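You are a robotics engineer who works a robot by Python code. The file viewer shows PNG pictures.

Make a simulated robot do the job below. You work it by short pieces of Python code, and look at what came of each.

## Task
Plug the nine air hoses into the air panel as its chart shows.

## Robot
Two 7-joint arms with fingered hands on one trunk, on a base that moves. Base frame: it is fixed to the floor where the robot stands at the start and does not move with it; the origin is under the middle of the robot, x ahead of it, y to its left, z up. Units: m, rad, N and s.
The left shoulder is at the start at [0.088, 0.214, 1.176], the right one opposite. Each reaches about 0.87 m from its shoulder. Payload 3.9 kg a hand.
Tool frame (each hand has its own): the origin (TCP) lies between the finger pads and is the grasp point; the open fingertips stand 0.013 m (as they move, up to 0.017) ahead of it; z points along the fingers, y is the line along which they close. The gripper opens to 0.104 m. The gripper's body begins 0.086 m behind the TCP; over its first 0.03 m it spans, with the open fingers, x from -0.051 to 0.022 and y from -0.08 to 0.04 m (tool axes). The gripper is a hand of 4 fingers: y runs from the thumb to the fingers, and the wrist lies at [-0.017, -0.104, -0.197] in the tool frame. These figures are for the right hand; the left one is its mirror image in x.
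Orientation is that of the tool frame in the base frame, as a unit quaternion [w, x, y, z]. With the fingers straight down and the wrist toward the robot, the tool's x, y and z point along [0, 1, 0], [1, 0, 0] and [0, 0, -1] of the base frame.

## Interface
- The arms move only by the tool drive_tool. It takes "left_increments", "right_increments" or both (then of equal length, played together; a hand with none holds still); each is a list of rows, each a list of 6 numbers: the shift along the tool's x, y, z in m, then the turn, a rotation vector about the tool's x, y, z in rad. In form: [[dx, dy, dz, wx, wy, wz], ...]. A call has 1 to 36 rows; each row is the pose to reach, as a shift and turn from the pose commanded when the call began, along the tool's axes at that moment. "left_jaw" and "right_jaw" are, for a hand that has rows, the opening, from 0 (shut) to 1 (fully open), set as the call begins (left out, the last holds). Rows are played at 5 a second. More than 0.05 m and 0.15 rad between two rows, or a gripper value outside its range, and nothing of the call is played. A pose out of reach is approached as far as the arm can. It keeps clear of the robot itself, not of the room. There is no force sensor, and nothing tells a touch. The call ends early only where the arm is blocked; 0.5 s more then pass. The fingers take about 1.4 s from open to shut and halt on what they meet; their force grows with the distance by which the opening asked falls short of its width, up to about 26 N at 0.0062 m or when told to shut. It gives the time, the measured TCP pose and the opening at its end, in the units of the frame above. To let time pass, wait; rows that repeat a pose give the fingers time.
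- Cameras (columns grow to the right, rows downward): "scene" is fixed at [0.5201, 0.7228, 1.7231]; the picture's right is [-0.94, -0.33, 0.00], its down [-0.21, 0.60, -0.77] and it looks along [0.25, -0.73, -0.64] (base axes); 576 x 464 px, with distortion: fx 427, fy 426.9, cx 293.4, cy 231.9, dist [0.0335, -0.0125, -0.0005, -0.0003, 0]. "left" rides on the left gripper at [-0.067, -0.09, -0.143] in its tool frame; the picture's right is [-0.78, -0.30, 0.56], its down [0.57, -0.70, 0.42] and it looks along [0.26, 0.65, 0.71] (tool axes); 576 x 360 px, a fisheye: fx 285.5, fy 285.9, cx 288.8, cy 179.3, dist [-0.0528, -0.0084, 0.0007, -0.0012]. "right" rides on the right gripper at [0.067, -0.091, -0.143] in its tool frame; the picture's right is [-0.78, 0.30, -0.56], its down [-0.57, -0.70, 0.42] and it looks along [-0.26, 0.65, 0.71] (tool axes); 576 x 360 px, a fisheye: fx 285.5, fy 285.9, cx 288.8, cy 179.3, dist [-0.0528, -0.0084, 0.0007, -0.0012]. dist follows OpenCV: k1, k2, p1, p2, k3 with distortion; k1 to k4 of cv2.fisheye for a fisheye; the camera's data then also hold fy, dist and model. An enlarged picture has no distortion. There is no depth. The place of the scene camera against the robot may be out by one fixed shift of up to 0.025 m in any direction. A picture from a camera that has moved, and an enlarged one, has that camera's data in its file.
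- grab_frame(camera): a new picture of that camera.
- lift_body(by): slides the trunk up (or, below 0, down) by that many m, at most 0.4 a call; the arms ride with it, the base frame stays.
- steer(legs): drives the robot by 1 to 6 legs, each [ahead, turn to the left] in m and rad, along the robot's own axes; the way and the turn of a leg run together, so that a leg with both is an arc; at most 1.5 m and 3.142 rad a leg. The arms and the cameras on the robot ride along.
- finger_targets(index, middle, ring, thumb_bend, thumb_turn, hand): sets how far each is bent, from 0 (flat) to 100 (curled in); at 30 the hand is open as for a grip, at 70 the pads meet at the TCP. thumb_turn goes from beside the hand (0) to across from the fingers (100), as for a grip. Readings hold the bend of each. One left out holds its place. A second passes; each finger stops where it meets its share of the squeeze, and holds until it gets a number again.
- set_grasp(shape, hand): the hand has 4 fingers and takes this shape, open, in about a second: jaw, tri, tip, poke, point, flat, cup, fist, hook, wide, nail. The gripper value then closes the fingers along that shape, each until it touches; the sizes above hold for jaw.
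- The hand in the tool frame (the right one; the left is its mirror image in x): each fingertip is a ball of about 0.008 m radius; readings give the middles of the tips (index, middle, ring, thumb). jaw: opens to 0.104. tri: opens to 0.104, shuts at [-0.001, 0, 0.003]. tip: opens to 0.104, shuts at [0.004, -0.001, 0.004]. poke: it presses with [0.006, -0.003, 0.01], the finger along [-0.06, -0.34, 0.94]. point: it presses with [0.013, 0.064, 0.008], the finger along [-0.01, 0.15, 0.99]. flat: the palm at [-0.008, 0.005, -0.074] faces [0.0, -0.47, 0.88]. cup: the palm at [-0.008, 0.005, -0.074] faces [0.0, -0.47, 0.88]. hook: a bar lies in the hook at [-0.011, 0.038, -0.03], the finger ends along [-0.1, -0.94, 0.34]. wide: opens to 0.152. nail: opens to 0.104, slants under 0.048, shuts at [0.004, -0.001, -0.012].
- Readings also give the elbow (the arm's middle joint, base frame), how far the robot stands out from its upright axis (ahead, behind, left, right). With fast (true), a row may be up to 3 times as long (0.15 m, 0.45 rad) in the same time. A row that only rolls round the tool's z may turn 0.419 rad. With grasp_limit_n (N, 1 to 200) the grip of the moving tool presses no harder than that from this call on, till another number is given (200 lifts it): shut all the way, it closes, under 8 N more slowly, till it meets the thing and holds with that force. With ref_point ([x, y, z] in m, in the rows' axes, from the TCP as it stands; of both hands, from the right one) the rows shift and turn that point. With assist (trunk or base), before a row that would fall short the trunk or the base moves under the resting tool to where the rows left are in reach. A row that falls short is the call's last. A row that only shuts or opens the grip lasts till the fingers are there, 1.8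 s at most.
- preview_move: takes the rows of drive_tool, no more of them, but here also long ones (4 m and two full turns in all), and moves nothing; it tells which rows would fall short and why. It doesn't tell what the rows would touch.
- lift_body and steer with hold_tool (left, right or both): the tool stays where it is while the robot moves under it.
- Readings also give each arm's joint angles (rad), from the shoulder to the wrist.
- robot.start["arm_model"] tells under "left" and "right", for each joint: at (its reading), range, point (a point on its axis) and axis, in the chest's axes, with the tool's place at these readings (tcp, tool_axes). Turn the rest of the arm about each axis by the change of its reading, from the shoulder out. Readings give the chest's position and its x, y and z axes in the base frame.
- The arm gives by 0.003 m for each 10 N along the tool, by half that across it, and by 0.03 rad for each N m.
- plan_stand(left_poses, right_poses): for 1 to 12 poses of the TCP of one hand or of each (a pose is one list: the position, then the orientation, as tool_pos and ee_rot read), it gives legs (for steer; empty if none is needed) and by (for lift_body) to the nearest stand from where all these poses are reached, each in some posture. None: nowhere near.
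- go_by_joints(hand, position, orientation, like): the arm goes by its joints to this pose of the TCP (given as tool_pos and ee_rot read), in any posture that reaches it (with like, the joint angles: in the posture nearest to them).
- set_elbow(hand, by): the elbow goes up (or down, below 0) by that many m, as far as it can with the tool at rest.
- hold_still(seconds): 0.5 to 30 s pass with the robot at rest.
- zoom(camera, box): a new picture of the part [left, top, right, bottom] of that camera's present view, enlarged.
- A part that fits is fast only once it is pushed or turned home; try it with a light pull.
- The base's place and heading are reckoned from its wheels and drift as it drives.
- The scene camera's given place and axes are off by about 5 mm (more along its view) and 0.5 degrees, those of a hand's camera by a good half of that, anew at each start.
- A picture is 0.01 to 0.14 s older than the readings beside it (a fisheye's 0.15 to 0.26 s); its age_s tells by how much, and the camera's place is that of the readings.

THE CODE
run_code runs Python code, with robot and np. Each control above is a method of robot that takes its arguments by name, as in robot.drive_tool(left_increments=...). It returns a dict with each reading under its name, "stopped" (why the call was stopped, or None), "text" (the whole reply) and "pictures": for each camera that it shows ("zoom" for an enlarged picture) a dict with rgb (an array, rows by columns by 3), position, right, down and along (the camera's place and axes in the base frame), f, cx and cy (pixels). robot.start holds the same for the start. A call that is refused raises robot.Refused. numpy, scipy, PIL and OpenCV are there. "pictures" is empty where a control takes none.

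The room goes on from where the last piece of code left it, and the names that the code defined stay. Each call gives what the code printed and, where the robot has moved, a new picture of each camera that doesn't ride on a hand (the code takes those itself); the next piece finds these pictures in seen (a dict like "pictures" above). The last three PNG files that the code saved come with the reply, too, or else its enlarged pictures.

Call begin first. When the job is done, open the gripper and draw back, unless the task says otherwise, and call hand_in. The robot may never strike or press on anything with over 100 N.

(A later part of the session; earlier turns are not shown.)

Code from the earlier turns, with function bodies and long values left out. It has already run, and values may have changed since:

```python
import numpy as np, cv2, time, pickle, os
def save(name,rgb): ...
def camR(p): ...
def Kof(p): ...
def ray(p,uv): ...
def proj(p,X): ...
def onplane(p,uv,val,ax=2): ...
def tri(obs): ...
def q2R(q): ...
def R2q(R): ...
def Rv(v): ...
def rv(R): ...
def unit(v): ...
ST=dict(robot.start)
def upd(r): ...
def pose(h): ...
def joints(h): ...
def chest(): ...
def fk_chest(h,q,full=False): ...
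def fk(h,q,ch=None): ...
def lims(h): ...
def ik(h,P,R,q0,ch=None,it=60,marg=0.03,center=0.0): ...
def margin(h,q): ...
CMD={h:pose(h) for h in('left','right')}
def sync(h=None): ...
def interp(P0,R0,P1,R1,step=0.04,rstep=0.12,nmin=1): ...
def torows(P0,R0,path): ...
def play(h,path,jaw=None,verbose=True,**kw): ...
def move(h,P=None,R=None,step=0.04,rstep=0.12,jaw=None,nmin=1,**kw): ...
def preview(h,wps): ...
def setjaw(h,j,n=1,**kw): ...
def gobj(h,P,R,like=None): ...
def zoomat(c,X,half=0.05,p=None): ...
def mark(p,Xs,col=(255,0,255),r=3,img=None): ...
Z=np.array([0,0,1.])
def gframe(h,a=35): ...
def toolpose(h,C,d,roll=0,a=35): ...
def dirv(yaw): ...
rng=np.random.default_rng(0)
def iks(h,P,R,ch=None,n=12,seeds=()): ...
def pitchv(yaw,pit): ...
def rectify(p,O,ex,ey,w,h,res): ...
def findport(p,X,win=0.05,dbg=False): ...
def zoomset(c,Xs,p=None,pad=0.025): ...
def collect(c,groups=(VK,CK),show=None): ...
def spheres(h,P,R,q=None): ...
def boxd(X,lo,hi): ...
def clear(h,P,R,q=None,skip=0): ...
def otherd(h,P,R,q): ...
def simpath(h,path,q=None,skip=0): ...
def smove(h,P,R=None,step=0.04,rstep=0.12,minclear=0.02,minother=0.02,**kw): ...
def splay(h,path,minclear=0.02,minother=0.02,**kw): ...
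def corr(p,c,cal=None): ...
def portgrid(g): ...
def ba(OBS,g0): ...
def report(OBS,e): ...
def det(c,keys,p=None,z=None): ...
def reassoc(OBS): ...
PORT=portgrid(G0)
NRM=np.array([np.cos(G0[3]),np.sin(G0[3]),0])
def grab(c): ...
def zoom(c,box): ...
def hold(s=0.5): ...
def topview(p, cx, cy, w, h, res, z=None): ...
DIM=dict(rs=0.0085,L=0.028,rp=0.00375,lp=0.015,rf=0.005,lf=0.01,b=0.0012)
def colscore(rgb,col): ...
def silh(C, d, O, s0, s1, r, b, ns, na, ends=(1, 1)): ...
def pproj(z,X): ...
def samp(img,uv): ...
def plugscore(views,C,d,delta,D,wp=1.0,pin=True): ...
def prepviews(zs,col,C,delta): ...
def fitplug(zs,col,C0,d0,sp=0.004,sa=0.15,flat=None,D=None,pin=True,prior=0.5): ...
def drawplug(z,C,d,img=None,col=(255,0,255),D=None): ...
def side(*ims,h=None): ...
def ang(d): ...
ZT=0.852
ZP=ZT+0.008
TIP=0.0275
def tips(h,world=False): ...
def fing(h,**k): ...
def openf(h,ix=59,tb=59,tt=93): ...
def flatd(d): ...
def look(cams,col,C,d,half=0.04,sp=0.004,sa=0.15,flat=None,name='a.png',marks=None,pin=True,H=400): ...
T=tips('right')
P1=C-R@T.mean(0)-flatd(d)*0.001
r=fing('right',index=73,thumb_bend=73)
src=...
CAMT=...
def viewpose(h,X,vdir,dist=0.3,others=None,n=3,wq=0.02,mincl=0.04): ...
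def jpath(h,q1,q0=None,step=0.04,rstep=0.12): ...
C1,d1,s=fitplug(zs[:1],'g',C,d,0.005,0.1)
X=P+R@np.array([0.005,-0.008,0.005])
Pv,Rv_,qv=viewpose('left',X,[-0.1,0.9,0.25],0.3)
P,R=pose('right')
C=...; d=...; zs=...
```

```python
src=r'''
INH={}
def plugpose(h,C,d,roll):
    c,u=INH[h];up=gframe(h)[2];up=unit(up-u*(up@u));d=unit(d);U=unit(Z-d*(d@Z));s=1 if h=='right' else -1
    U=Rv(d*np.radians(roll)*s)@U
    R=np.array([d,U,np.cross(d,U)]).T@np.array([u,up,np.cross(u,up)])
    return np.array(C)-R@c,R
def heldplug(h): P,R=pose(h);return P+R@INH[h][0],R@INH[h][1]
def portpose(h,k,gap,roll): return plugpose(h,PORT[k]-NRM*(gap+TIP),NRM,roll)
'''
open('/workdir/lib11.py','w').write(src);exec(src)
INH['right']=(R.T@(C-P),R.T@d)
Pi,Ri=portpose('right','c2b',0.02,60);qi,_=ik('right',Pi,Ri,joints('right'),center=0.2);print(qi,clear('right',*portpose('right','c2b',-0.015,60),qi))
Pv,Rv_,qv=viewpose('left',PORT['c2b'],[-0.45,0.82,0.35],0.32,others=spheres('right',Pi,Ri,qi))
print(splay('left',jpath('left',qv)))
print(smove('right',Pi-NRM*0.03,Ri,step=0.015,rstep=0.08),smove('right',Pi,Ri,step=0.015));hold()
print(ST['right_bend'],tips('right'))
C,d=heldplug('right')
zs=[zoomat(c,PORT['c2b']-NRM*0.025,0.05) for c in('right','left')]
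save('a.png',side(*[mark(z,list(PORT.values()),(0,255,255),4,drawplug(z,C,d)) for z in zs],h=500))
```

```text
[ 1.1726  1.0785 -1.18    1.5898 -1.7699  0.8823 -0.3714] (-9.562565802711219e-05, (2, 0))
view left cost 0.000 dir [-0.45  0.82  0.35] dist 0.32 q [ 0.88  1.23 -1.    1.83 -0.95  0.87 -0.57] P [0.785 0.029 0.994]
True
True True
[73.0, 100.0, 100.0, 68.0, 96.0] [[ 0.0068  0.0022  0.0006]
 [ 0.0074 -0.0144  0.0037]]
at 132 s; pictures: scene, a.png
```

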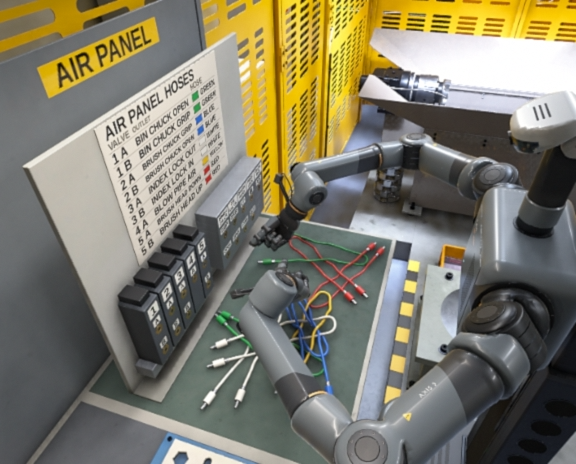

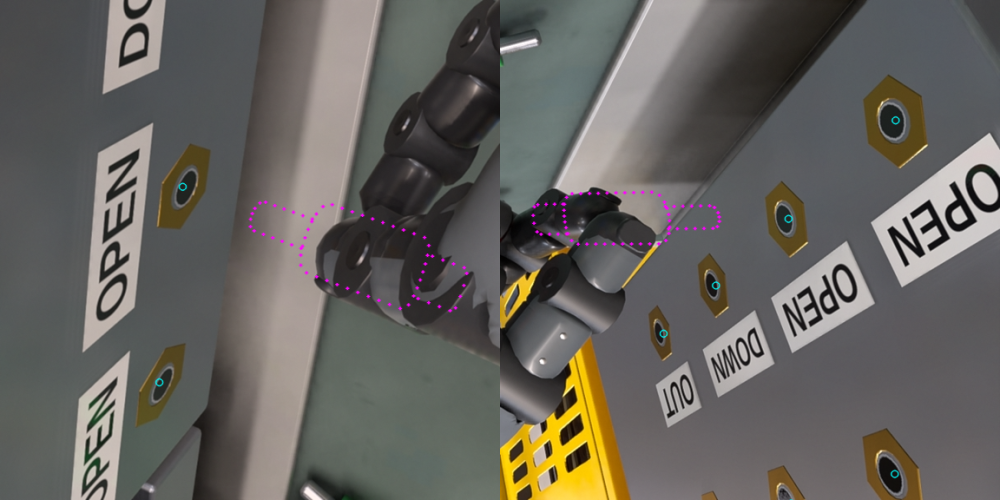

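```python
smove('right',CMD['right'][0]+[-0.04,0,0.04])
P,R=toolpose('left',(0.76,0.28,1.1),pitchv(0,0),50);smove('left',P,R)
upd(robot.set_grasp(shape='tip',hand='right'));setjaw('right',0.32);print(tips('right'),ST['right_bend'])
zs_=zoom('scene',[190,215,400,425]);im,G=topview(zs_,0.76,0.03,0.78,0.46,0.001,z=ZP);save('b.png',im)
C0=onplane(seen['scene'] and corr(seen['scene'],'scene'),(267,261),ZP);print(C0)
C,d,zs=look(['scene'],'g',C0,dirv(20),half=0.05,sp=0.005,sa=0.3,flat=ZP)
```

```text
[[ 0.0085  0.0212  0.0038]
 [ 0.0003 -0.0234  0.0021]] [59.0, 93.0, 95.0, 57.0, 100.0]
[ 0.9007 -0.1091  0.86  ]
plug [ 0.8995 -0.1061  0.86  ] (19.8, -3.2) score 46.7
at 138 s; pictures: scene, b.png, a.png
```

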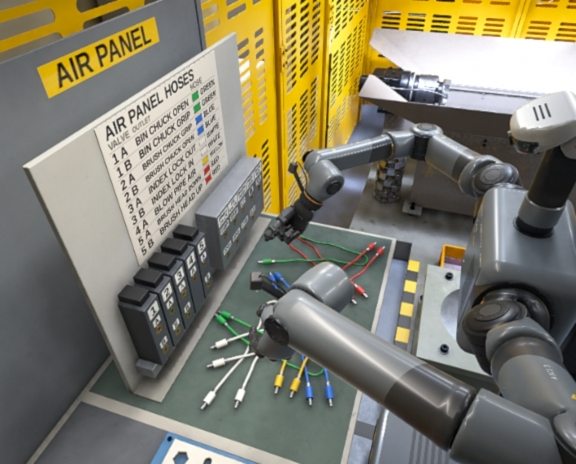

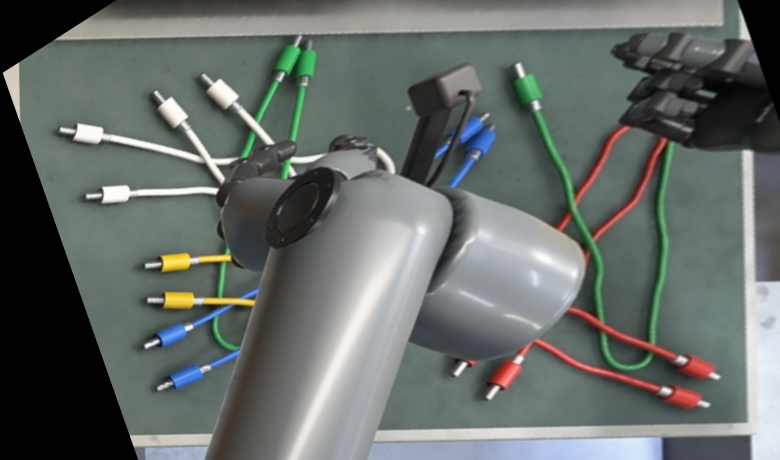

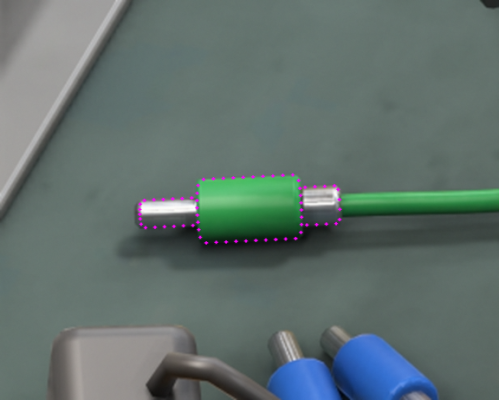

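```python
src=r'''
GA=33;GE=np.array([0.0075,0.0315,0.0015]);GG=np.array([0.004,-0.001,0.003])
def gframe(h,a=None):
    a=np.radians(GA if a is None else a);e=unit(GE);n1=unit(np.array([1,0,0])-e*e[0]);n2=np.cross(n1,e)
    u=np.cos(a)*n1+np.sin(a)*n2;up=np.sin(a)*n1-np.cos(a)*n2;M=np.array([1 if h=='right' else -1,1,1])
    return GG*M,u*M,up*M
def toolpose(h,C,d,roll=0,a=None):
    g,u,up=gframe(h,a);d=unit(d);U=unit(Z-d*(d@Z));s=1 if h=='right' else -1
    U=Rv(d*np.radians(roll)*s)@U
    R=np.array([d,U,np.cross(d,U)]).T@np.array([u,up,np.cross(u,up)])
    return np.array(C)-R@g,R
'''
open('/workdir/lib12.py','w').write(src);exec(src)
P,R=toolpose('right',C,flatd(d),0)
print(smove('right',P+Z*0.04,R,minclear=0.008));move('right',P+Z*0.012,R,step=0.01);hold()
C,d,zs=look(['right'],'g',C,d,half=0.04,sp=0.003,sa=0.05,flat=ZP,marks=tips('right',True))
print('free depth',fitplug(zs,'g',C,d,0.004,0.05))
P,R=toolpose('right',C,flatd(d),0)
for dz in (0.006,0.002,0,-0.002,-0.004,-0.006):
    move('right',P+Z*dz,R,step=0.004);e=pose('right')[0]-CMD['right'][0];print(dz,e,tips('right',True)[:,2],tips('right').ravel())
    if dz==0.006:e0=e
    if e[2]-e0[2]>0.0018: break
```

```text
True
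plug [ 0.9007 -0.1085  0.86  ] (20.0, -5.7) score 47.8
free depth (array([ 0.9006, -0.1082,  0.8608]), array([ 0.9352,  0.3302, -0.1277]), 50.382720947265625)
0.006 [-0.0001  0.0001 -0.001 ] [0.8643 0.8647] [ 0.0093  0.0237  0.0045 -0.0005 -0.0258  0.0032]
0.002 [-0.     -0.0001 -0.    ] [0.8613 0.8617] [ 0.0093  0.0237  0.0045 -0.0005 -0.0258  0.0032]
0 [ 0.0017 -0.0002  0.0021] [0.8614 0.8618] [ 0.0093  0.0237  0.0045 -0.0005 -0.0258  0.0032]
at 144 s; pictures: scene, a.png
```

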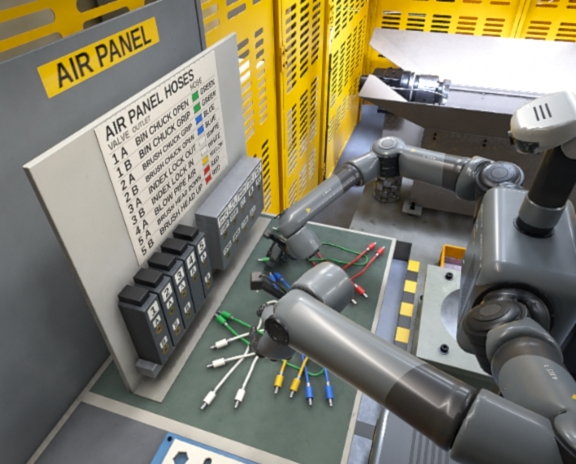

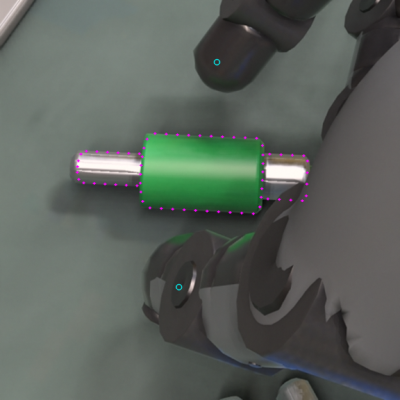

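```python
move('right',P+Z*0.0015,R)
r=setjaw('right',0.0,grasp_limit_n=14);print(r['right_bend'],tips('right').ravel(),r['right_gripper_width'],r['t'])
hold(1);print(ST['right_bend'],tips('right').ravel(),ST['right_gripper_width'])
move('right',P+Z*0.025,R,step=0.008);hold(1);print(ST['right_bend'],tips('right').ravel(),ST['right_gripper_width'])
C,d,zs=look(['right'],'g',C+Z*0.024,d,half=0.04,sp=0.003,sa=0.1,marks=tips('right',True))
Pp,Rp=pose('right');print('in hand',Rp.T@(C-Pp),Rp.T@d,gframe('right')[1])
hold(5);print(ST['right_bend'],tips('right').ravel(),ST['right_gripper_width'])
C,d,zs=look(['right'],'g',C,d,half=0.04,sp=0.003,sa=0.1,marks=tips('right',True),name='b.png')
Pp,Rp=pose('right');print('in hand',Rp.T@(C-Pp),Rp.T@d)
```

```text
[69.0, 96.0, 98.0, 65.0, 100.0] [ 0.0075  0.0106  0.005  -0.0007 -0.0147  0.0034] 0.01 146.4
[69.0, 100.0, 100.0, 66.0, 100.0] [ 0.0075  0.0106  0.005  -0.0007 -0.0147  0.0034] 0.0093
[67.0, 100.0, 100.0, 66.0, 100.0] [ 0.0084  0.0107  0.004  -0.0007 -0.0147  0.0034] 0.0093
plug [ 0.9009 -0.1075  0.8862] (22.2, -6.5) score 39.8
in hand [ 0.0044 -0.0032  0.002 ] [ 0.7391 -0.2449  0.6275] [ 0.8159 -0.2197  0.5348]
[67.0, 100.0, 100.0, 66.0, 100.0] [ 0.0084  0.0107  0.004  -0.0007 -0.0147  0.0034] 0.0093
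plug [ 0.9007 -0.1072  0.8868] (22.3, -6.0) score 39.9
in hand [ 0.0047 -0.0036  0.0014] [ 0.7446 -0.2479  0.6198]
at 154 s; pictures: scene, a.png, b.png
```

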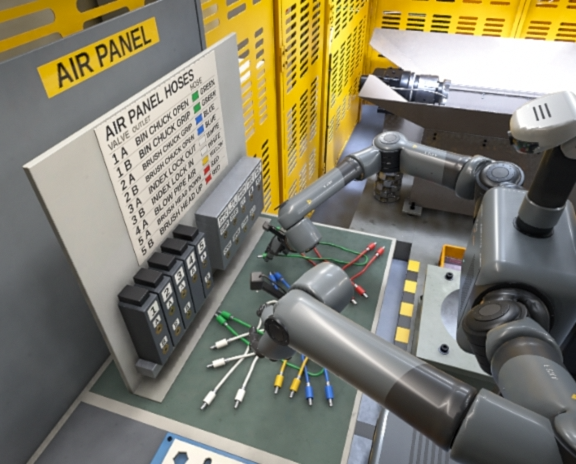

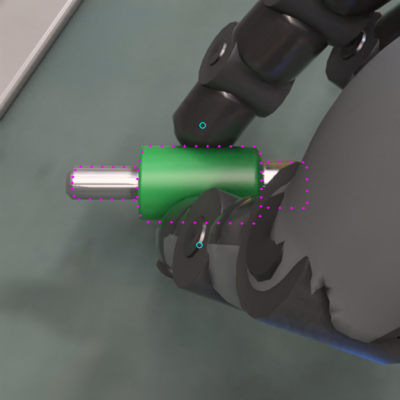

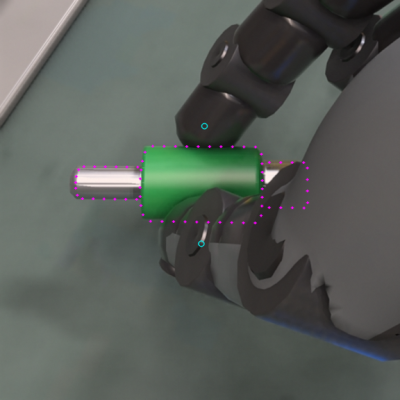

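```python
DIM['lp']=0.016;TIP=0.0285
s_=open('/workdir/lib8.py').read().replace("D['rp'],0.001,9,6","D['rp'],0.0018,9,6").replace("D['rp'],0.001,6,5","D['rp'],0.0018,6,5").replace("DIM=dict(rs=0.0085,L=0.028,rp=0.00375,lp=0.015,rf=0.005,lf=0.01,b=0.0012)","DIM=dict(rs=0.008,L=0.025,rp=0.00345,lp=0.016,rf=0.00475,lf=0.01,b=0.0012)")
open('/workdir/lib8.py','w').write(s_);exec(s_)
C,d,s=fitplug(zs,'g',C,d,0.002,0.1);print(C,ang(d),s)
INH['right']=(Rp.T@(C-Pp),Rp.T@d)
Pi,Ri=portpose('right','c2b',0.02,50);qi,_=ik('right',Pi,Ri,joints('right'),center=0.2);print(qi,clear('right',*portpose('right','c2b',-0.016,50),qi,skip=2))
move('right',CMD['right'][0]+Z*0.03,step=0.012)
print(smove('right',Pi-NRM*0.01,Ri,step=0.012,rstep=0.07),smove('right',Pi,Ri,step=0.012));print(tips('right').ravel(),ST['right_gripper_width'])
Pv,Rv_,qv=viewpose('left',PORT['c2b'],[-0.45,0.82,0.35],0.32)
print(splay('left',jpath('left',qv)));hold()
C,d=heldplug('right')
C,d,zs=look(['right','left'],'g',C,d,half=0.055,sp=0.003,sa=0.1,marks=list(PORT.values()),H=500)
Pp,Rp=pose('right');print('in hand',Rp.T@(C-Pp),Rp.T@d)
```

```text
[ 0.9011 -0.108   0.8852] (21.5, -8.0) 39.808305501937866
[ 1.3406  0.9668 -1.2648  1.5093 -1.7596  1.1469 -0.0416] (0.006711010983453735, (2, 7))
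True True
[ 0.0081  0.0113  0.0044  0.0015 -0.0153  0.0029] 0.0083
view left cost 0.000 dir [-0.45  0.82  0.35] dist 0.32 q [ 0.94  1.25 -1.06  1.83 -1.21  0.9  -0.54] P [0.792 0.052 0.952]
True
plug [ 0.9237 -0.0692  0.9444] (0.9, 6.2) score 34.1
in hand [0.0016 0.0004 0.0055] [ 0.75   -0.3143  0.582 ]
at 164 s; pictures: scene, a.png
```

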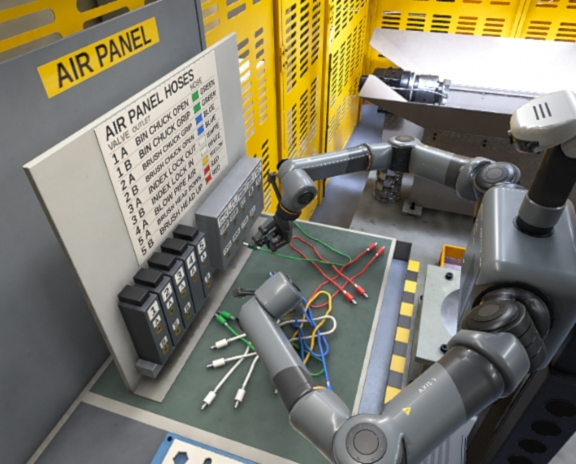

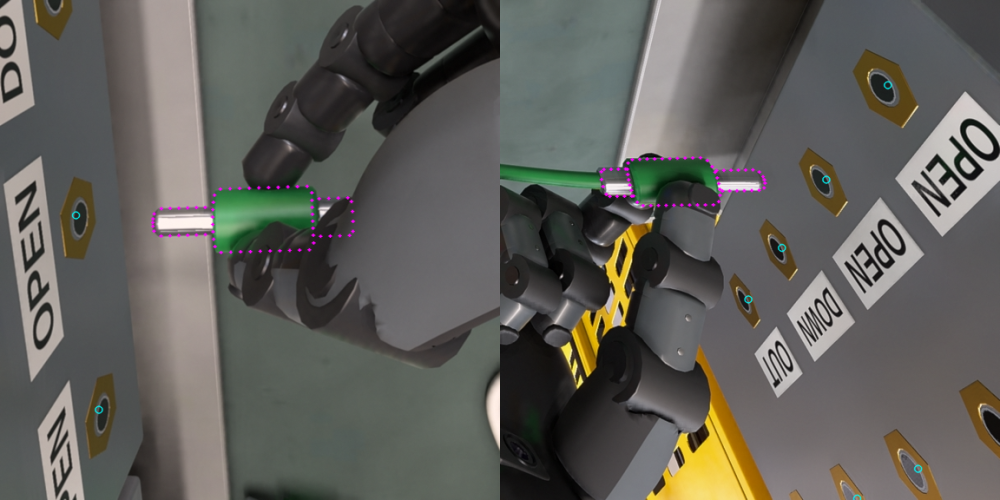

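```python
src=r'''
LAT=np.cross(Z,NRM)
HEX=np.array([[np.cos(a),np.sin(a)] for a in np.radians(np.arange(6)*60)])*0.0121
def brass(rgb):
    f=rgb.astype(np.float32)+4;s=f.sum(2);return np.clip(((f[...,0]+f[...,1])/2-f[...,2])/s*5-0.12,0,1)*np.clip((f[...,0]-f[...,1]*0.8)/s*25,0,1)
def hexsamples(X,O):
    Pn=[];N=[]
    for i in range(6):
        a,b=HEX[i],HEX[(i+1)%6];n=unit(a+b)
        for t in np.linspace(0.12,0.88,7):
            p=a+(b-a)*t;Pn.append(X+LAT*p[0]+Z*p[1]);N.append(LAT*n[0]+Z*n[1])
    for a in np.linspace(0,2*np.pi,24,endpoint=False):
        n=LAT*np.cos(a)+Z*np.sin(a);Pn.append(X+n*0.0058);N.append(-n)
    Pn=np.array(Pn);N=np.array(N);v=unit(X-O);T=np.cross(N,NRM);n=np.cross(T,v);n/=np.linalg.norm(n,axis=1)[:,None]
    return Pn,n*np.sign((n*N).sum(1))[:,None]
def register(z,keys,rng_=0.005):
    # shift the camera across the ray so that the model of the port(s) meets the picture
    X0=PORT[keys[0]];v=unit(X0-z['position']);e1=unit(np.cross(v,NRM));e2=np.cross(v,e1)
    S=[hexsamples(PORT[k],z['position']) for k in keys];Pn=np.vstack([s[0] for s in S]);N=np.vstack([s[1] for s in S])
    Bm=brass(z['rgb']);sc=z['f']/((X0-z['position'])@z['along']);c=np.zeros(3)
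    for dl,r_,n in ((0.0008,rng_,31),(0.0003,0.0006,13),(0.0003,0.00012,7)):
        Bb=cv2.GaussianBlur(Bm,(0,0),max(0.7,dl*sc*0.7));g=np.linspace(-r_,r_,n);D=c+(g[:,None,None]*e1+g[None,:,None]*e2).reshape(-1,3)
        s=(samp(Bb,pproj(z,Pn[None]+D[:,None]-dl*N))-samp(Bb,pproj(z,Pn[None]+D[:,None]+dl*N))).sum(1);c=D[s.argmax()]
    o=dict(z);o['position']=z['position']-c;return o,c,float(s.max()/len(Pn))
def drawport(z,k,im):
    for uv in proj(z,hexsamples(PORT[k],z['position'])[0][::2]): cv2.circle(im,(int(uv[0]*16),int(uv[1]*16)),16,(0,255,255),-1,cv2.LINE_AA,4)
    return im
LAST={}
def measure(h,k,col,cams=None,half=0.042,sp=0.003,sa=0.08,name='a.png',reg=None,H=420,C0=None,d0=None,pin=True):
    cams=cams or [h,'left' if h=='right' else 'right']
    C,d=heldplug(h) if C0 is None else (C0,d0);zs=[]
    for c in cams:
        z=zoomat(c,(C-d*0.012+PORT[k]+NRM*0.008)/2,half if c!='scene' else max(half,0.05))
        z,sh,q=register(z,reg or [k]);zs.append(z);print(' reg',c,(sh*1000).round(1),'q %.2f'%q,end=';')
    C,d,s=fitplug(zs,col,C,d,sp,sa,pin=pin);T=C+d*TIP-PORT[k];P,R=pose(h);INH[h]=(R.T@(C-P),R.T@d)
    print('\n tip gap %.1f left %.1f up %.1f | yaw %.1f pitch %.1f | score %.0f | inhand'%(-T@NRM*1e3,T@LAT*1e3,T[2]*1e3,np.degrees(np.arcsin(d@LAT)),np.degrees(np.arcsin(d[2])),s),(INH[h][0]*1000).round(1),INH[h][1].round(2),'w',ST[h+'_gripper_width'])
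    if name: save(name,side(*[drawport(z,k,drawplug(z,C,d)) for z in zs],h=H))
    LAST.update(C=C,d=d,zs=zs,h=h,k=k,s=s,cmd=CMD[h]);return C,d
def correct(h,k,gap,turn=True,off=(0,0),step=0.005):
    C,d=LAST['C'],LAST['d'];P0,R0=LAST['cmd'];ax=np.cross(d,NRM)
    Rc=Rv(unit(ax)*np.arcsin(np.linalg.norm(ax))) if turn else np.eye(3)
    Td=PORT[k]-NRM*gap+LAT*off[0]+Z*off[1];T=C+d*TIP
    return move(h,Td+Rc@(P0-T),Rc@R0,step=step,rstep=0.04)
'''
open('/workdir/lib13.py','w').write(src);exec(src)
INH['right']=(Rp.T@(C-Pp),Rp.T@d)
measure('right','c2b','g',half=0.05)
correct('right','c2b',0.006);hold()
measure('right','c2b','g',name='b.png');
```

```text
reg right [-0.8  0.7 -0.1] q 0.52; reg left [-1.3 -0.9  0.3] q 0.52;
 tip gap 19.1 left 2.1 up -2.2 | yaw -0.6 pitch 6.6 | score 36 | inhand [2.4 1.  6.8] [ 0.75 -0.32  0.57] w 0.009
 reg right [-1.1  0.7  0. ] q 0.42; reg left [-1.2 -0.8  0.3] q 0.52;
 tip gap 5.4 left 0.5 up 0.4 | yaw -1.0 pitch 1.4 | score 32 | inhand [ 1.7 -0.4  8.2] [ 0.77 -0.33  0.55] w 0.0091
at 165 s; pictures: scene, a.png, b.png
```

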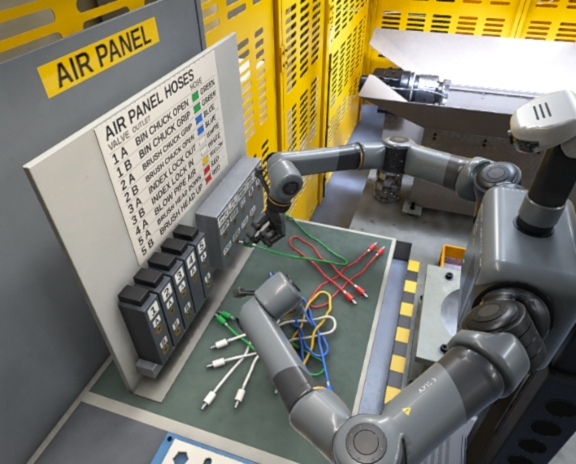

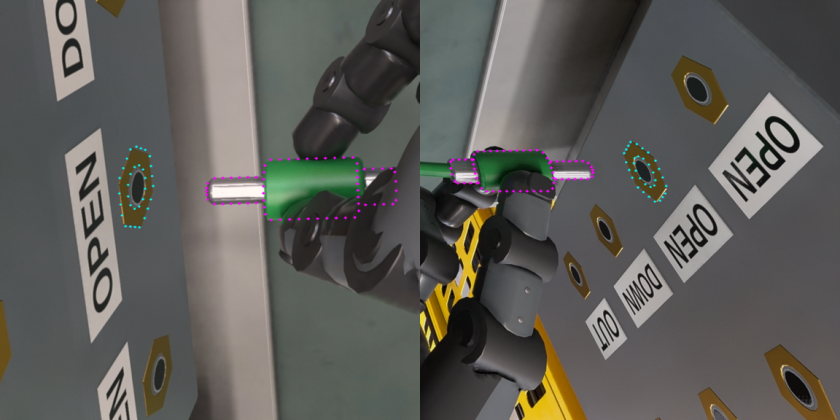

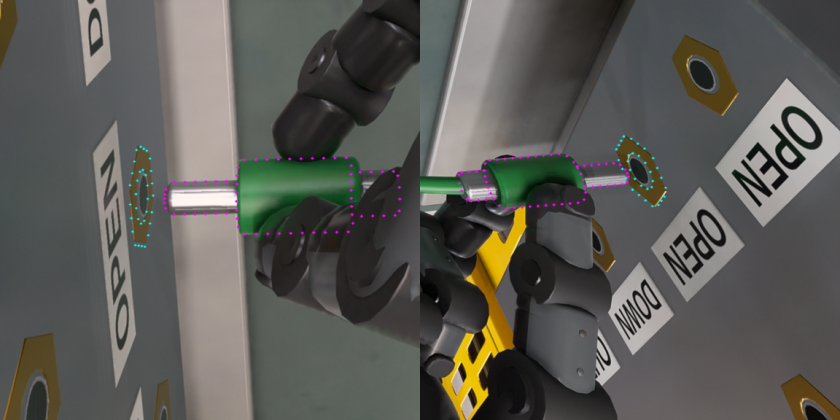

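```python
correct('right','c2b',0.003,turn=False)
correct('right','c2b',-0.008,turn=False,step=0.003);hold();print(pose('right')[0]-CMD['right'][0],tips('right').ravel())
measure('right','c2b','g',pin=False);
```

```text
[ 0.0001  0.0006 -0.0004] [ 0.0077  0.0022  0.003  -0.0019 -0.0054  0.0016]
 reg right [-1.   1.4  0.5] q 0.31; reg left [-1.2 -0.8  0.3] q 0.54;
 tip gap -8.1 left -0.9 up -2.3 | yaw -0.4 pitch 3.3 | score 2 | inhand [2.7 2.7 9.7] [ 0.76 -0.36  0.54] w 0.0
at 168 s; pictures: scene, a.png
```

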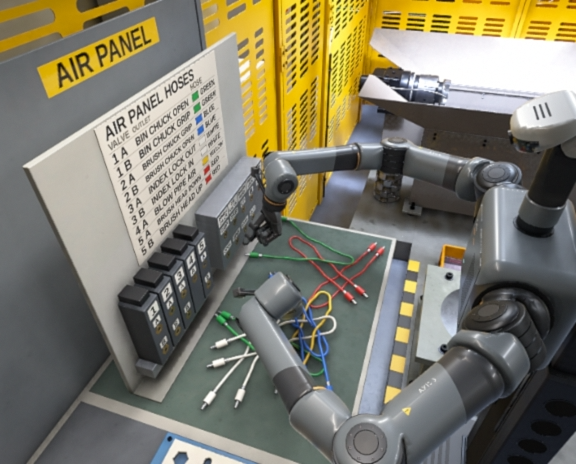

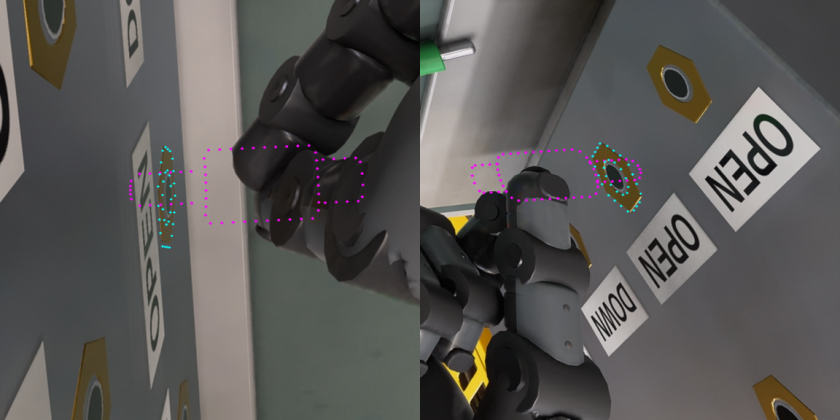

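```python
move('right',CMD['right'][0]-NRM*0.07+Z*0.02,step=0.02)
upd(robot.set_grasp(shape='nail',hand='right'));setjaw('right',0.15,grasp_limit_n=5);print(tips('right').ravel(),ST['right_bend'],ST['right_gripper_width'])
P,R=toolpose('right',(0.80,-0.12,0.98),dirv(60),0);print(smove('right',P,R))
Pv,Rv_,qv=viewpose('left',P,R[:,0],0.27)
print(splay('left',jpath('left',qv)));hold()
ims=[]
P,R=pose('right')
def sideview(z,h,w=0.09,res=0.0002):
    P,R=pose(h);O=P+R@np.array([0.004,0,-0.012]);im,G=rectify(z,O,R[:,1],R[:,2],w,w*0.8,res)
    for t in tips(h): cv2.circle(im,(int(im.shape[1]/2+t[1]/res),int(im.shape[0]/2+(t[2]+0.012)/res)),int(0.008/res),(0,255,255),1)
    return im
z=zoomat('left',P,0.06);ims.append(sideview(z,'right'))
upd(robot.set_grasp(shape='tip',hand='right'));setjaw('right',0.15);hold();print(tips('right').ravel())
z=zoomat('left',P,0.06);ims.append(sideview(z,'right'))
save('a.png',(np.hstack(ims)/255.)**0.6*255)
```

```text
[ 0.0074  0.0141 -0.0114  0.0002 -0.017  -0.0132] [73.0, 93.0, 95.0, 50.0, 100.0] 0.0169
True
view left cost 0.014 dir [0.49 0.64 0.59] dist 0.24 q [ 1.3   0.81 -1.22  1.3  -1.17  1.26 -1.27] P [ 0.828 -0.043  0.978]
True
[ 0.0081  0.0149  0.0038 -0.0003 -0.0167  0.0029]
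at 182 s; pictures: scene, a.png
```

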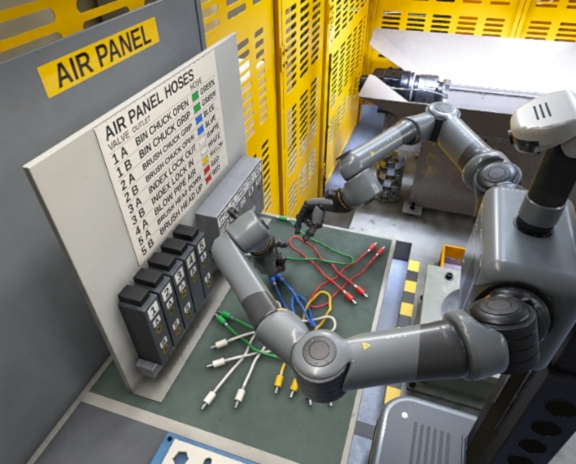

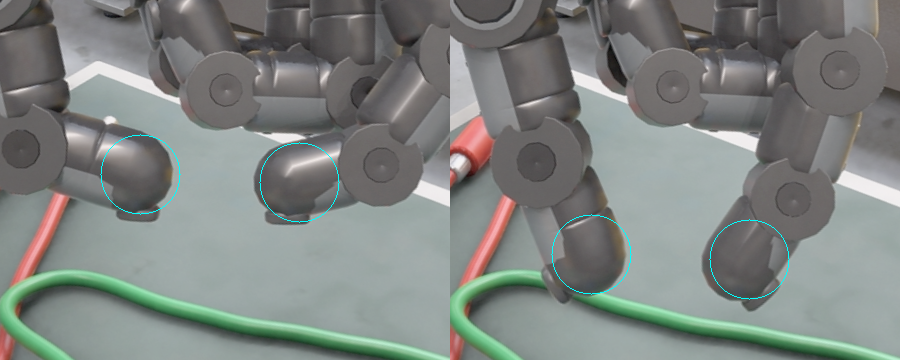

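```python
P,R=toolpose('left',(0.76,0.25,1.08),pitchv(0,0),50);print(smove('left',P,R))
setjaw('right',0.32)
P,R=toolpose('right',(0.86,-0.12,0.93),dirv(20),0);print(smove('right',P,R));hold()
save('b.png',grab('right')['rgb'])
C0=onplane(grab('scene'),(253,255),ZP);print(C0)
C,d,zs=look(['right','scene'],'g',C0,dirv(20),half=0.05,sp=0.006,sa=0.3,flat=ZP)
```

```text
True
True
[ 0.9505 -0.1196  0.86  ]
plug [ 0.9479 -0.1213  0.86  ] (14.6, 0.6) score 33.8
at 187 s; pictures: scene, b.png, a.png
```

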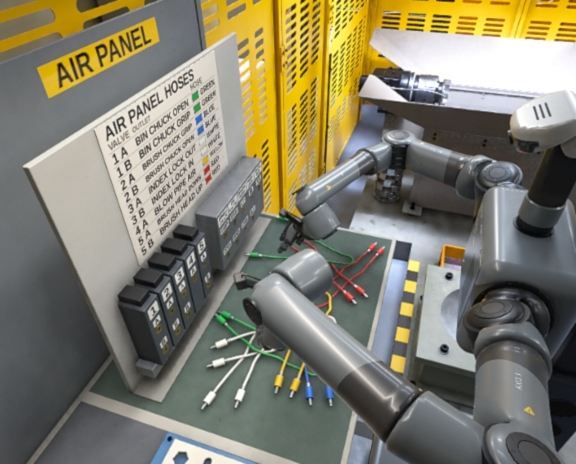

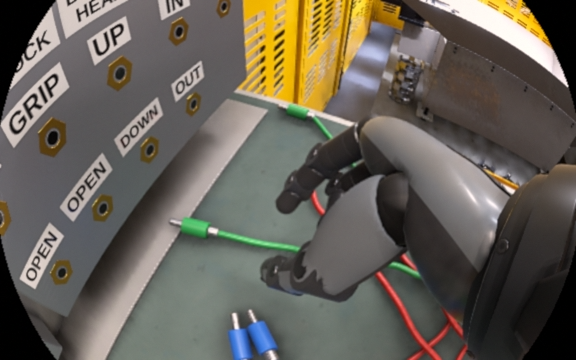

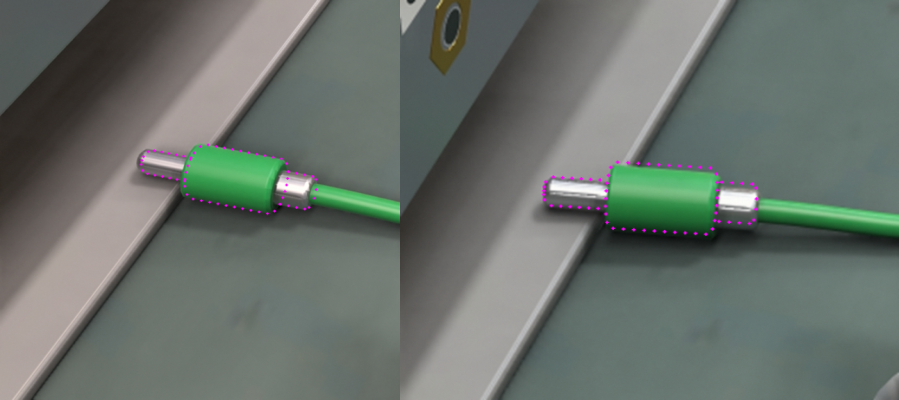

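```python
src=r'''
TR=[]
def track(h,col,label='',fit=True):
    z=zoom(h,[224,172,336,284] if h=='right' else [242,172,354,284]);P,R=pose(h);g,u,up=gframe(h);T=tips(h);m=T.mean(0);e=unit(np.cross(up,u))*(-1 if h=='right' else 1)*-1
    c0,u0=INH.get(h,(g,u));C,d,s=fitplug([z],col,P+R@c0,R@u0,0.0025,0.1)
    c=R.T@(C-P);uu=R.T@d;o=R.T@(z['position']-P);e=unit(T[0]-T[1]);t=((GG*[1 if h=='right' else -1,1,1]+[0,-0.001,0]-o)@e)/((c-o)@e);c2=o+(c-o)*t
    print('%s t %.1f off_up %.1f along %.1f (free depth up %.1f) yaw %.1f pitch %.1f s %.0f w %.1f'%(label,ST['t'],(c2-m)@up*1e3,(c2-m)@u*1e3,(c-m)@up*1e3,np.degrees(uu@np.cross(up,u)),np.degrees(uu@up),s,ST[h+'_gripper_width']*1e3),(T.ravel()*1e3).round(1))
    TR.append(drawplug(z,C,d));return c,uu,s
def sheet(ims,name,n=4,w=280):
    ims=[cv2.resize(i,(w,int(w*i.shape[0]/i.shape[1])),interpolation=cv2.INTER_AREA) for i in ims];hh=max(i.shape[0] for i in ims)
    ims=[np.vstack([i,np.zeros((hh-i.shape[0],w,3),i.dtype)]) for i in ims]
    while len(ims)%n and len(ims)>n: ims.append(ims[0]*0)
    save(name,np.vstack([np.hstack(ims[i:i+n]) for i in range(0,len(ims),n)]))
'''
open('/workdir/lib14.py','w').write(src);exec(src)
C,d,s=fitplug(zs[:1],'g',C+[0,0,0.001],d,0.002,0.08);print(C,ang(d),s)
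C,d,s=fitplug(zs[:1],'g',C,d,0.002,0.08,flat=0.861);print(C,ang(d),s)
P,R=toolpose('right',C-flatd(d)*0.002,flatd(d),0)
move('right',P+Z*0.03,R,step=0.02);move('right',P+Z*0.005,R,step=0.01);move('right',P+Z*0.0005,R,step=0.003);print(tips('right',True),pose('right')[0]-CMD['right'][0])
INH.pop('right',None);TR.clear()
setjaw('right',0.0,grasp_limit_n=5);track('right','g','shut')
play('right',interp(*CMD['right'],P+Z*0.012,R,0.008)+interp(P+Z*0.012,R,P+Z*0.04-NRM*0.04,R,0.012));hold();track('right','g','lift')
hold(8);track('right','g','hold8')
P2,R2=toolpose('right',CMD['right'][0],flatd(d),50);move('right',None,R2,rstep=0.1);hold();track('right','g','roll')
hold(5);track('right','g','hold5')
hold(5);track('right','g','hold5')
sheet(TR,'a.png',3,330)
```

```text
[ 0.9486 -0.1207  0.861 ] (14.8, 1.4) 48.704166412353516
[ 0.9486 -0.1207  0.861 ] (14.9, 1.4) 48.72018527984619
[[ 0.9514 -0.1459  0.8609]
 [ 0.942  -0.0984  0.8611]] [-0.0006 -0.0008 -0.0002]
shut t 191.9 off_up 2.8 along -0.0 (free depth up 0.3) yaw -1.4 pitch -6.9 s 40 w 12.3 [  7.4  13.3   4.1   0.4 -13.6   3. ]
lift t 194.3 off_up 7.1 along -0.8 (free depth up 3.0) yaw -2.3 pitch -3.9 s 41 w 12.2 [  7.4  13.3   4.1   0.4 -13.6   3. ]
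hold8 t 202.3 off_up 6.2 along 0.6 (free depth up 2.2) yaw -2.4 pitch -3.5 s 41 w 12.1 [  7.4  13.3   4.1   0.4 -13.6   3. ]
roll t 205.2 off_up 2.4 along 1.3 (free depth up 0.6) yaw -1.0 pitch -5.3 s 38 w 12.1 [  7.4  13.3   4.1   0.4 -13.6   3. ]
hold5 t 210.2 off_up 2.3 along 1.2 (free depth up 0.6) yaw -1.0 pitch -5.2 s 38 w 12.1 [  7.4  13.3   4.1   0.4 -13.6   3. ]
hold5 t 215.2 off_up 2.3 along 1.2 (free depth up 0.6) yaw -1.1 pitch -5.2 s 38 w 12.1 [  7.4  13.3   4.1   0.4 -13.6   3. ]
at 215 s; pictures: scene, a.png
```

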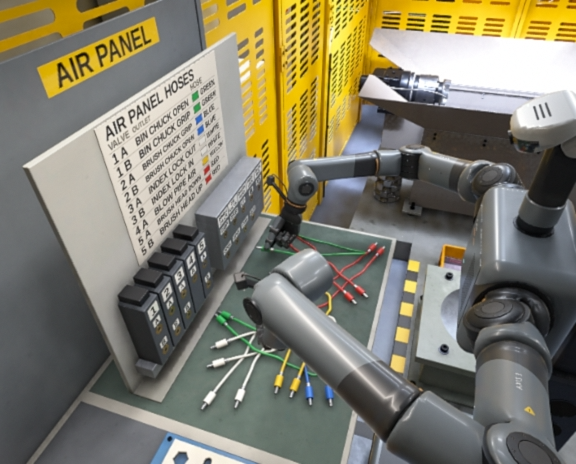

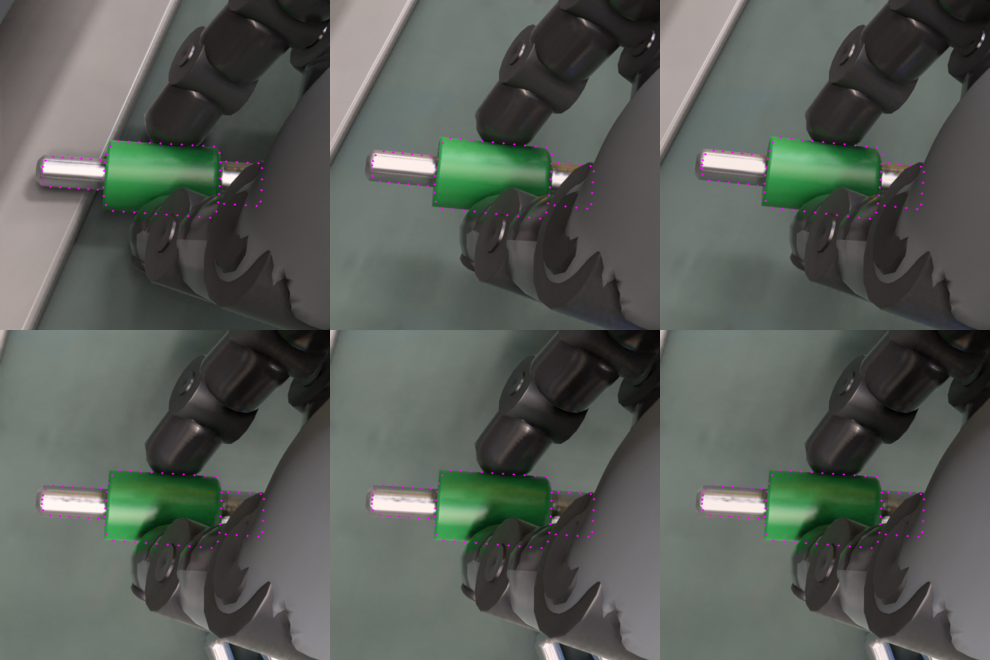

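```python
TR.clear();c,uu,s=track('right','g');INH['right']=(np.array([0.0045,-0.0015,0.004]),uu)
Pi,Ri=portpose('right','c2b',0.015,45)
print(smove('right',Pi-NRM*0.01,Ri,step=0.012,rstep=0.07,minclear=0.015),move('right',Pi,Ri,step=0.012))
Pv,Rv_,qv=viewpose('left',PORT['c2b'],[-0.45,0.82,0.35],0.32)
print(splay('left',jpath('left',qv)));hold();track('right','g')
measure('right','c2b','g',half=0.05)
correct('right','c2b',0.005);hold()
measure('right','c2b','g',name='b.png');track('right','g');sheet(TR,'c.png',3,300)
```

```text
t 215.2 off_up 2.3 along 1.2 (free depth up 0.7) yaw -1.0 pitch -5.2 s 38 w 12.1 [  7.4  13.3   4.1   0.4 -13.6   3. ]
True True
view left cost 0.000 dir [-0.45  0.82  0.35] dist 0.32 q [ 0.96  1.21 -1.03  1.8  -1.15  1.04 -0.31] P [0.783 0.046 0.964]
True
 t 220.2 off_up 3.3 along 0.9 (free depth up -0.3) yaw 2.5 pitch -6.3 s 46 w 12.2 [  7.4  13.3   4.1   0.  -12.8   3.4]
 reg right [-0.4  0.2 -0.1] q 0.52; reg left [-2.  -1.8  1.4] q 0.54;
 tip gap 19.5 left -6.9 up -2.2 | yaw -5.0 pitch -1.2 | score 5 | inhand [3.2 3.4 1.8] [ 0.81 -0.12  0.57] w 0.0122
 reg right [-0.4  0.6  0.1] q 0.48; reg left [-2.  -1.8  1.4] q 0.57;
 tip gap -3.0 left 2.2 up 0.4 | yaw 1.5 pitch -0.8 | score 8 | inhand [9.3 0.4 5.3] [ 0.79 -0.13  0.6 ] w 0.0001
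 t 222.8 off_up 35.4 along 2.9 (free depth up 1.1) yaw -6.3 pitch -3.0 s 7 w 0.1 [ 8.   4.7  3.4 -0.7 -4.9  3.3]
at 223 s; pictures: scene, a.png, b.png, c.png
```

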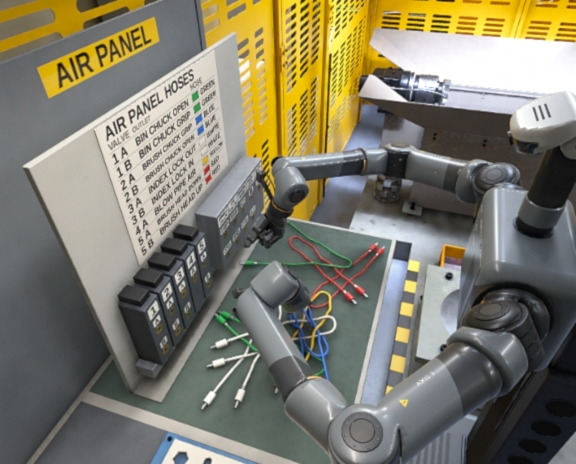

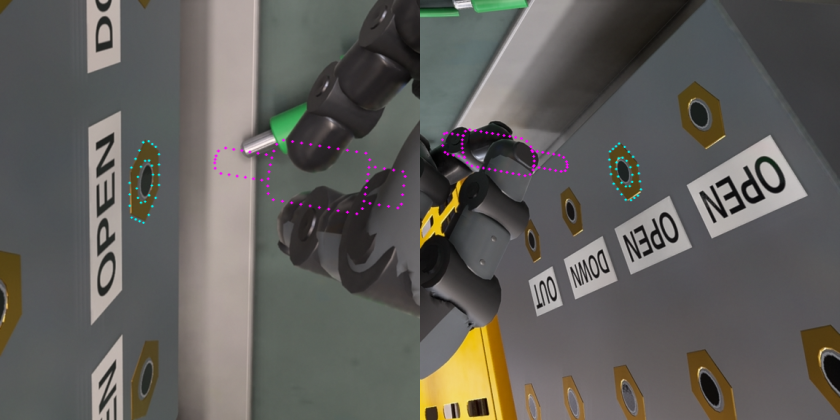

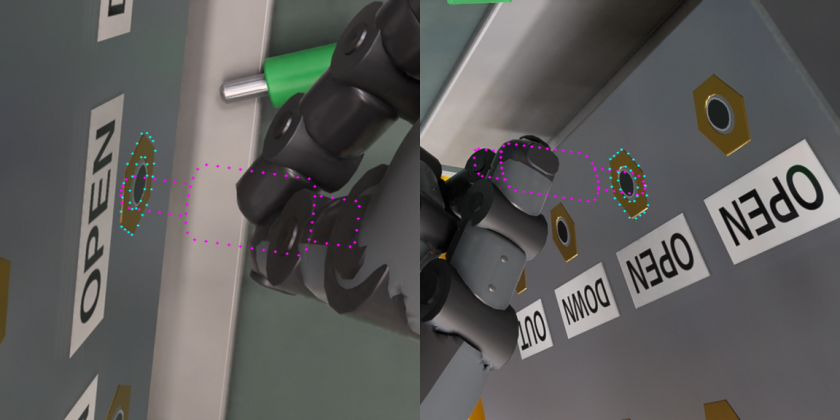

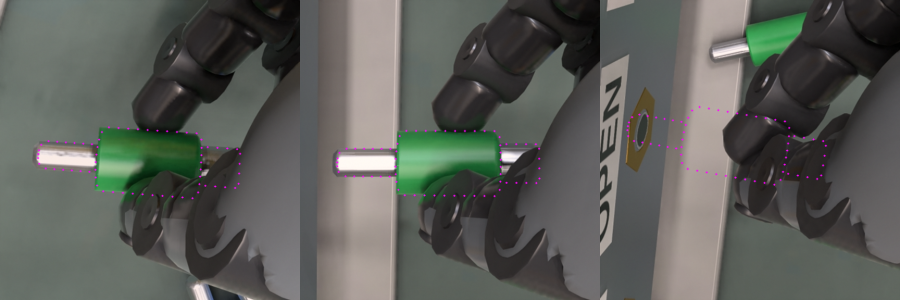

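```python
src=r'''
def toolcam(z,h):
    P,R=pose(h);o=dict(z);o.pop('_lab',None)
    if h not in TC: TC[h]=(R.T@(z['position']-P),R.T@camR(z))
    o['position']=P+R@TC[h][0];o['right'],o['down'],o['along']=(R@TC[h][1]).T;return o
def track(h,col,label='',fit=True):
    z=toolcam(zoom(h,[224,172,336,284] if h=='right' else [242,172,354,284]),h);P,R=pose(h);g,u,up=gframe(h);T=tips(h);sx=1 if h=='right' else -1
    c0,u0=INH.get(h,(g,u));C,d,s=fitplug([z],col,P+R@c0,R@u0,0.0025,0.1)
    c=R.T@(C-P)-g;uu=R.T@d;e=np.cross(u,up)*-sx;v=unit(g-TC[h][0]);lat=unit(np.cross(v,u));lat*=np.sign(lat@e)
    print('%s t %.1f lat %.2f along %.1f depth %.1f yaw %.1f pitch %.1f s %.0f w %.1f'%(label,ST['t'],c@lat*1e3,c@u*1e3,c@v*1e3,np.degrees(uu@lat),np.degrees(-uu@v),s,ST[h+'_gripper_width']*1e3),(T.ravel()*1e3).round(1))
    TR.append(z['rgb']);return c+g,uu,s
def locate(h,col,C,d,flat=ZP,half=0.04,name='a.png',sp=0.005,sa=0.25,cam=None):
    return look([cam or h],col,C,d,half=half,sp=sp,sa=sa,flat=flat,name=name,marks=tips(h,True),H=360)
'''
TC={};open('/workdir/lib15.py','w').write(src);exec(src)
move('right',CMD['right'][0]-NRM*0.05,step=0.02);setjaw('right',0.32)
P,R=toolpose('left',(0.76,0.25,1.08),pitchv(0,0),50);print(smove('left',P,R))
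P,R=toolpose('right',(0.86,-0.12,0.93),dirv(20),0);print(smove('right',P,R));hold()
ps=grab('scene');im,G=topview(ps,0.9,-0.1,0.2,0.2,0.001,z=ZP);m=colscore(im,'g')>0.6
dt=cv2.distanceTransform(m.astype(np.uint8),cv2.DIST_L2,3);i=np.unravel_index(dt.argmax(),dt.shape);C0=G[i];print(C0)
C,d,zs=locate('right','g',C0,dirv(20),sa=0.3)
t0=time.time();hold(0.5);t1=time.time();hold(10);print(t1-t0,time.time()-t1)
```

```text
True
True
[ 0.9475 -0.0825  0.86  ]
plug [ 0.947  -0.0851  0.86  ] (21.1, 0.6) score 47.7
0.4011964797973633 5.548446178436279
at 240 s; pictures: scene, a.png
```

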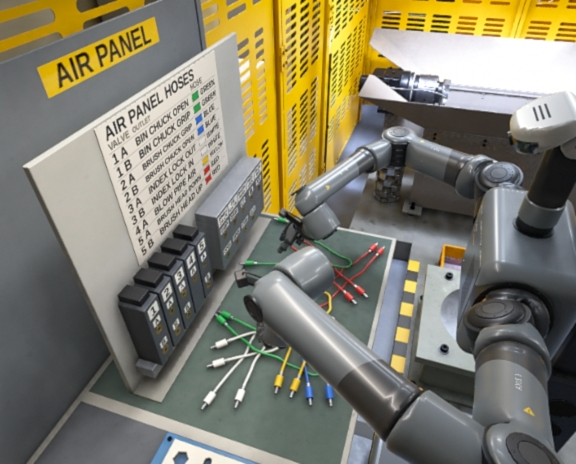

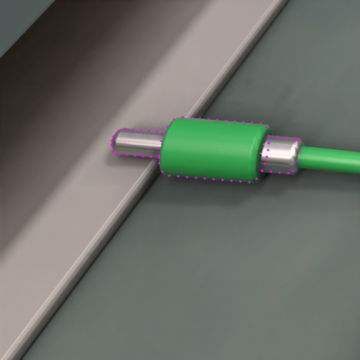

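```python
P,R=toolpose('right',C-flatd(d)*0.001,flatd(d),0)
move('right',P+Z*0.03,R,step=0.02);move('right',P+Z*0.008,R,step=0.01);hold()
C,d,zs=locate('right','g',C,d,sp=0.002,sa=0.05,name=None)
P,R=toolpose('right',C-flatd(d)*0.001,flatd(d),0);move('right',P+Z*0.003,R);move('right',P-Z*0.0005,R,step=0.002);print(tips('right',True),pose('right')[0]-CMD['right'][0])
INH.pop('right',None);TR.clear()
setjaw('right',0.0,grasp_limit_n=5);hold();c0,_,_=track('right','g','shut')
play('right',interp(*CMD['right'],P+Z*0.012,R,0.008)+interp(P+Z*0.012,R,P+Z*0.03-NRM*0.04,R,0.012));hold();c0,_,_=track('right','g','lift')
for zz in (0.92,0.95,0.95):
    Pn=CMD['right'][0].copy();Pn[2]=zz;move('right',Pn,R,step=0.012);hold(2.5);c,_,s=track('right','g','z%.2f'%zz)
    if abs(c[1]-c0[1])>0.002 or s<20: break
else:
    hold(6);track('right','g','hold6')
Pn=CMD['right'][0].copy();Pn[2]=0.885;move('right',Pn,R,step=0.015);hold();track('right','g','down')
sheet(TR,'a.png',4,280)
```

```text
plug [ 0.9461 -0.0847  0.86  ] (20.3, 0.3) score 41.2
[[ 0.9528 -0.1085  0.8599]
 [ 0.9376 -0.0605  0.8601]] [-0.0005  0.0011  0.0009]
shut t 245.8 lat 3.66 along 1.4 depth -1.4 yaw 2.1 pitch -9.1 s 39 w 0.0 [  6.9   6.7   4.4  -0.4 -20.    3.6]
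lift t 248.1 lat 3.46 along 0.3 depth -1.2 yaw 6.3 pitch -6.9 s 38 w 0.1 [  6.8   7.6   5.6  -1.4 -17.7   4.9]
z0.92 t 251.5 lat 3.43 along 0.3 depth -1.5 yaw 5.6 pitch -6.8 s 37 w 0.1 [  6.8   7.6   5.6  -1.4 -17.7   4.9]
z0.95 t 254.9 lat 3.41 along 0.3 depth -1.1 yaw 5.1 pitch -6.7 s 37 w 0.1 [  6.8   7.6   5.6  -1.4 -17.7   4.9]
z0.95 t 257.7 lat 3.41 along 0.3 depth -1.1 yaw 5.1 pitch -6.7 s 36 w 0.1 [  6.8   7.6   5.6  -1.4 -17.7   4.9]
hold6 t 263.7 lat 3.42 along 0.3 depth -1.2 yaw 5.1 pitch -6.7 s 37 w 0.1 [  6.8   7.6   5.6  -1.4 -17.7   4.9]
down t 265.6 lat 3.46 along 0.3 depth -1.3 yaw 5.7 pitch -6.9 s 37 w 0.1 [  6.8   7.6   5.6  -1.4 -17.7   4.9]
at 266 s; pictures: scene, a.png
```

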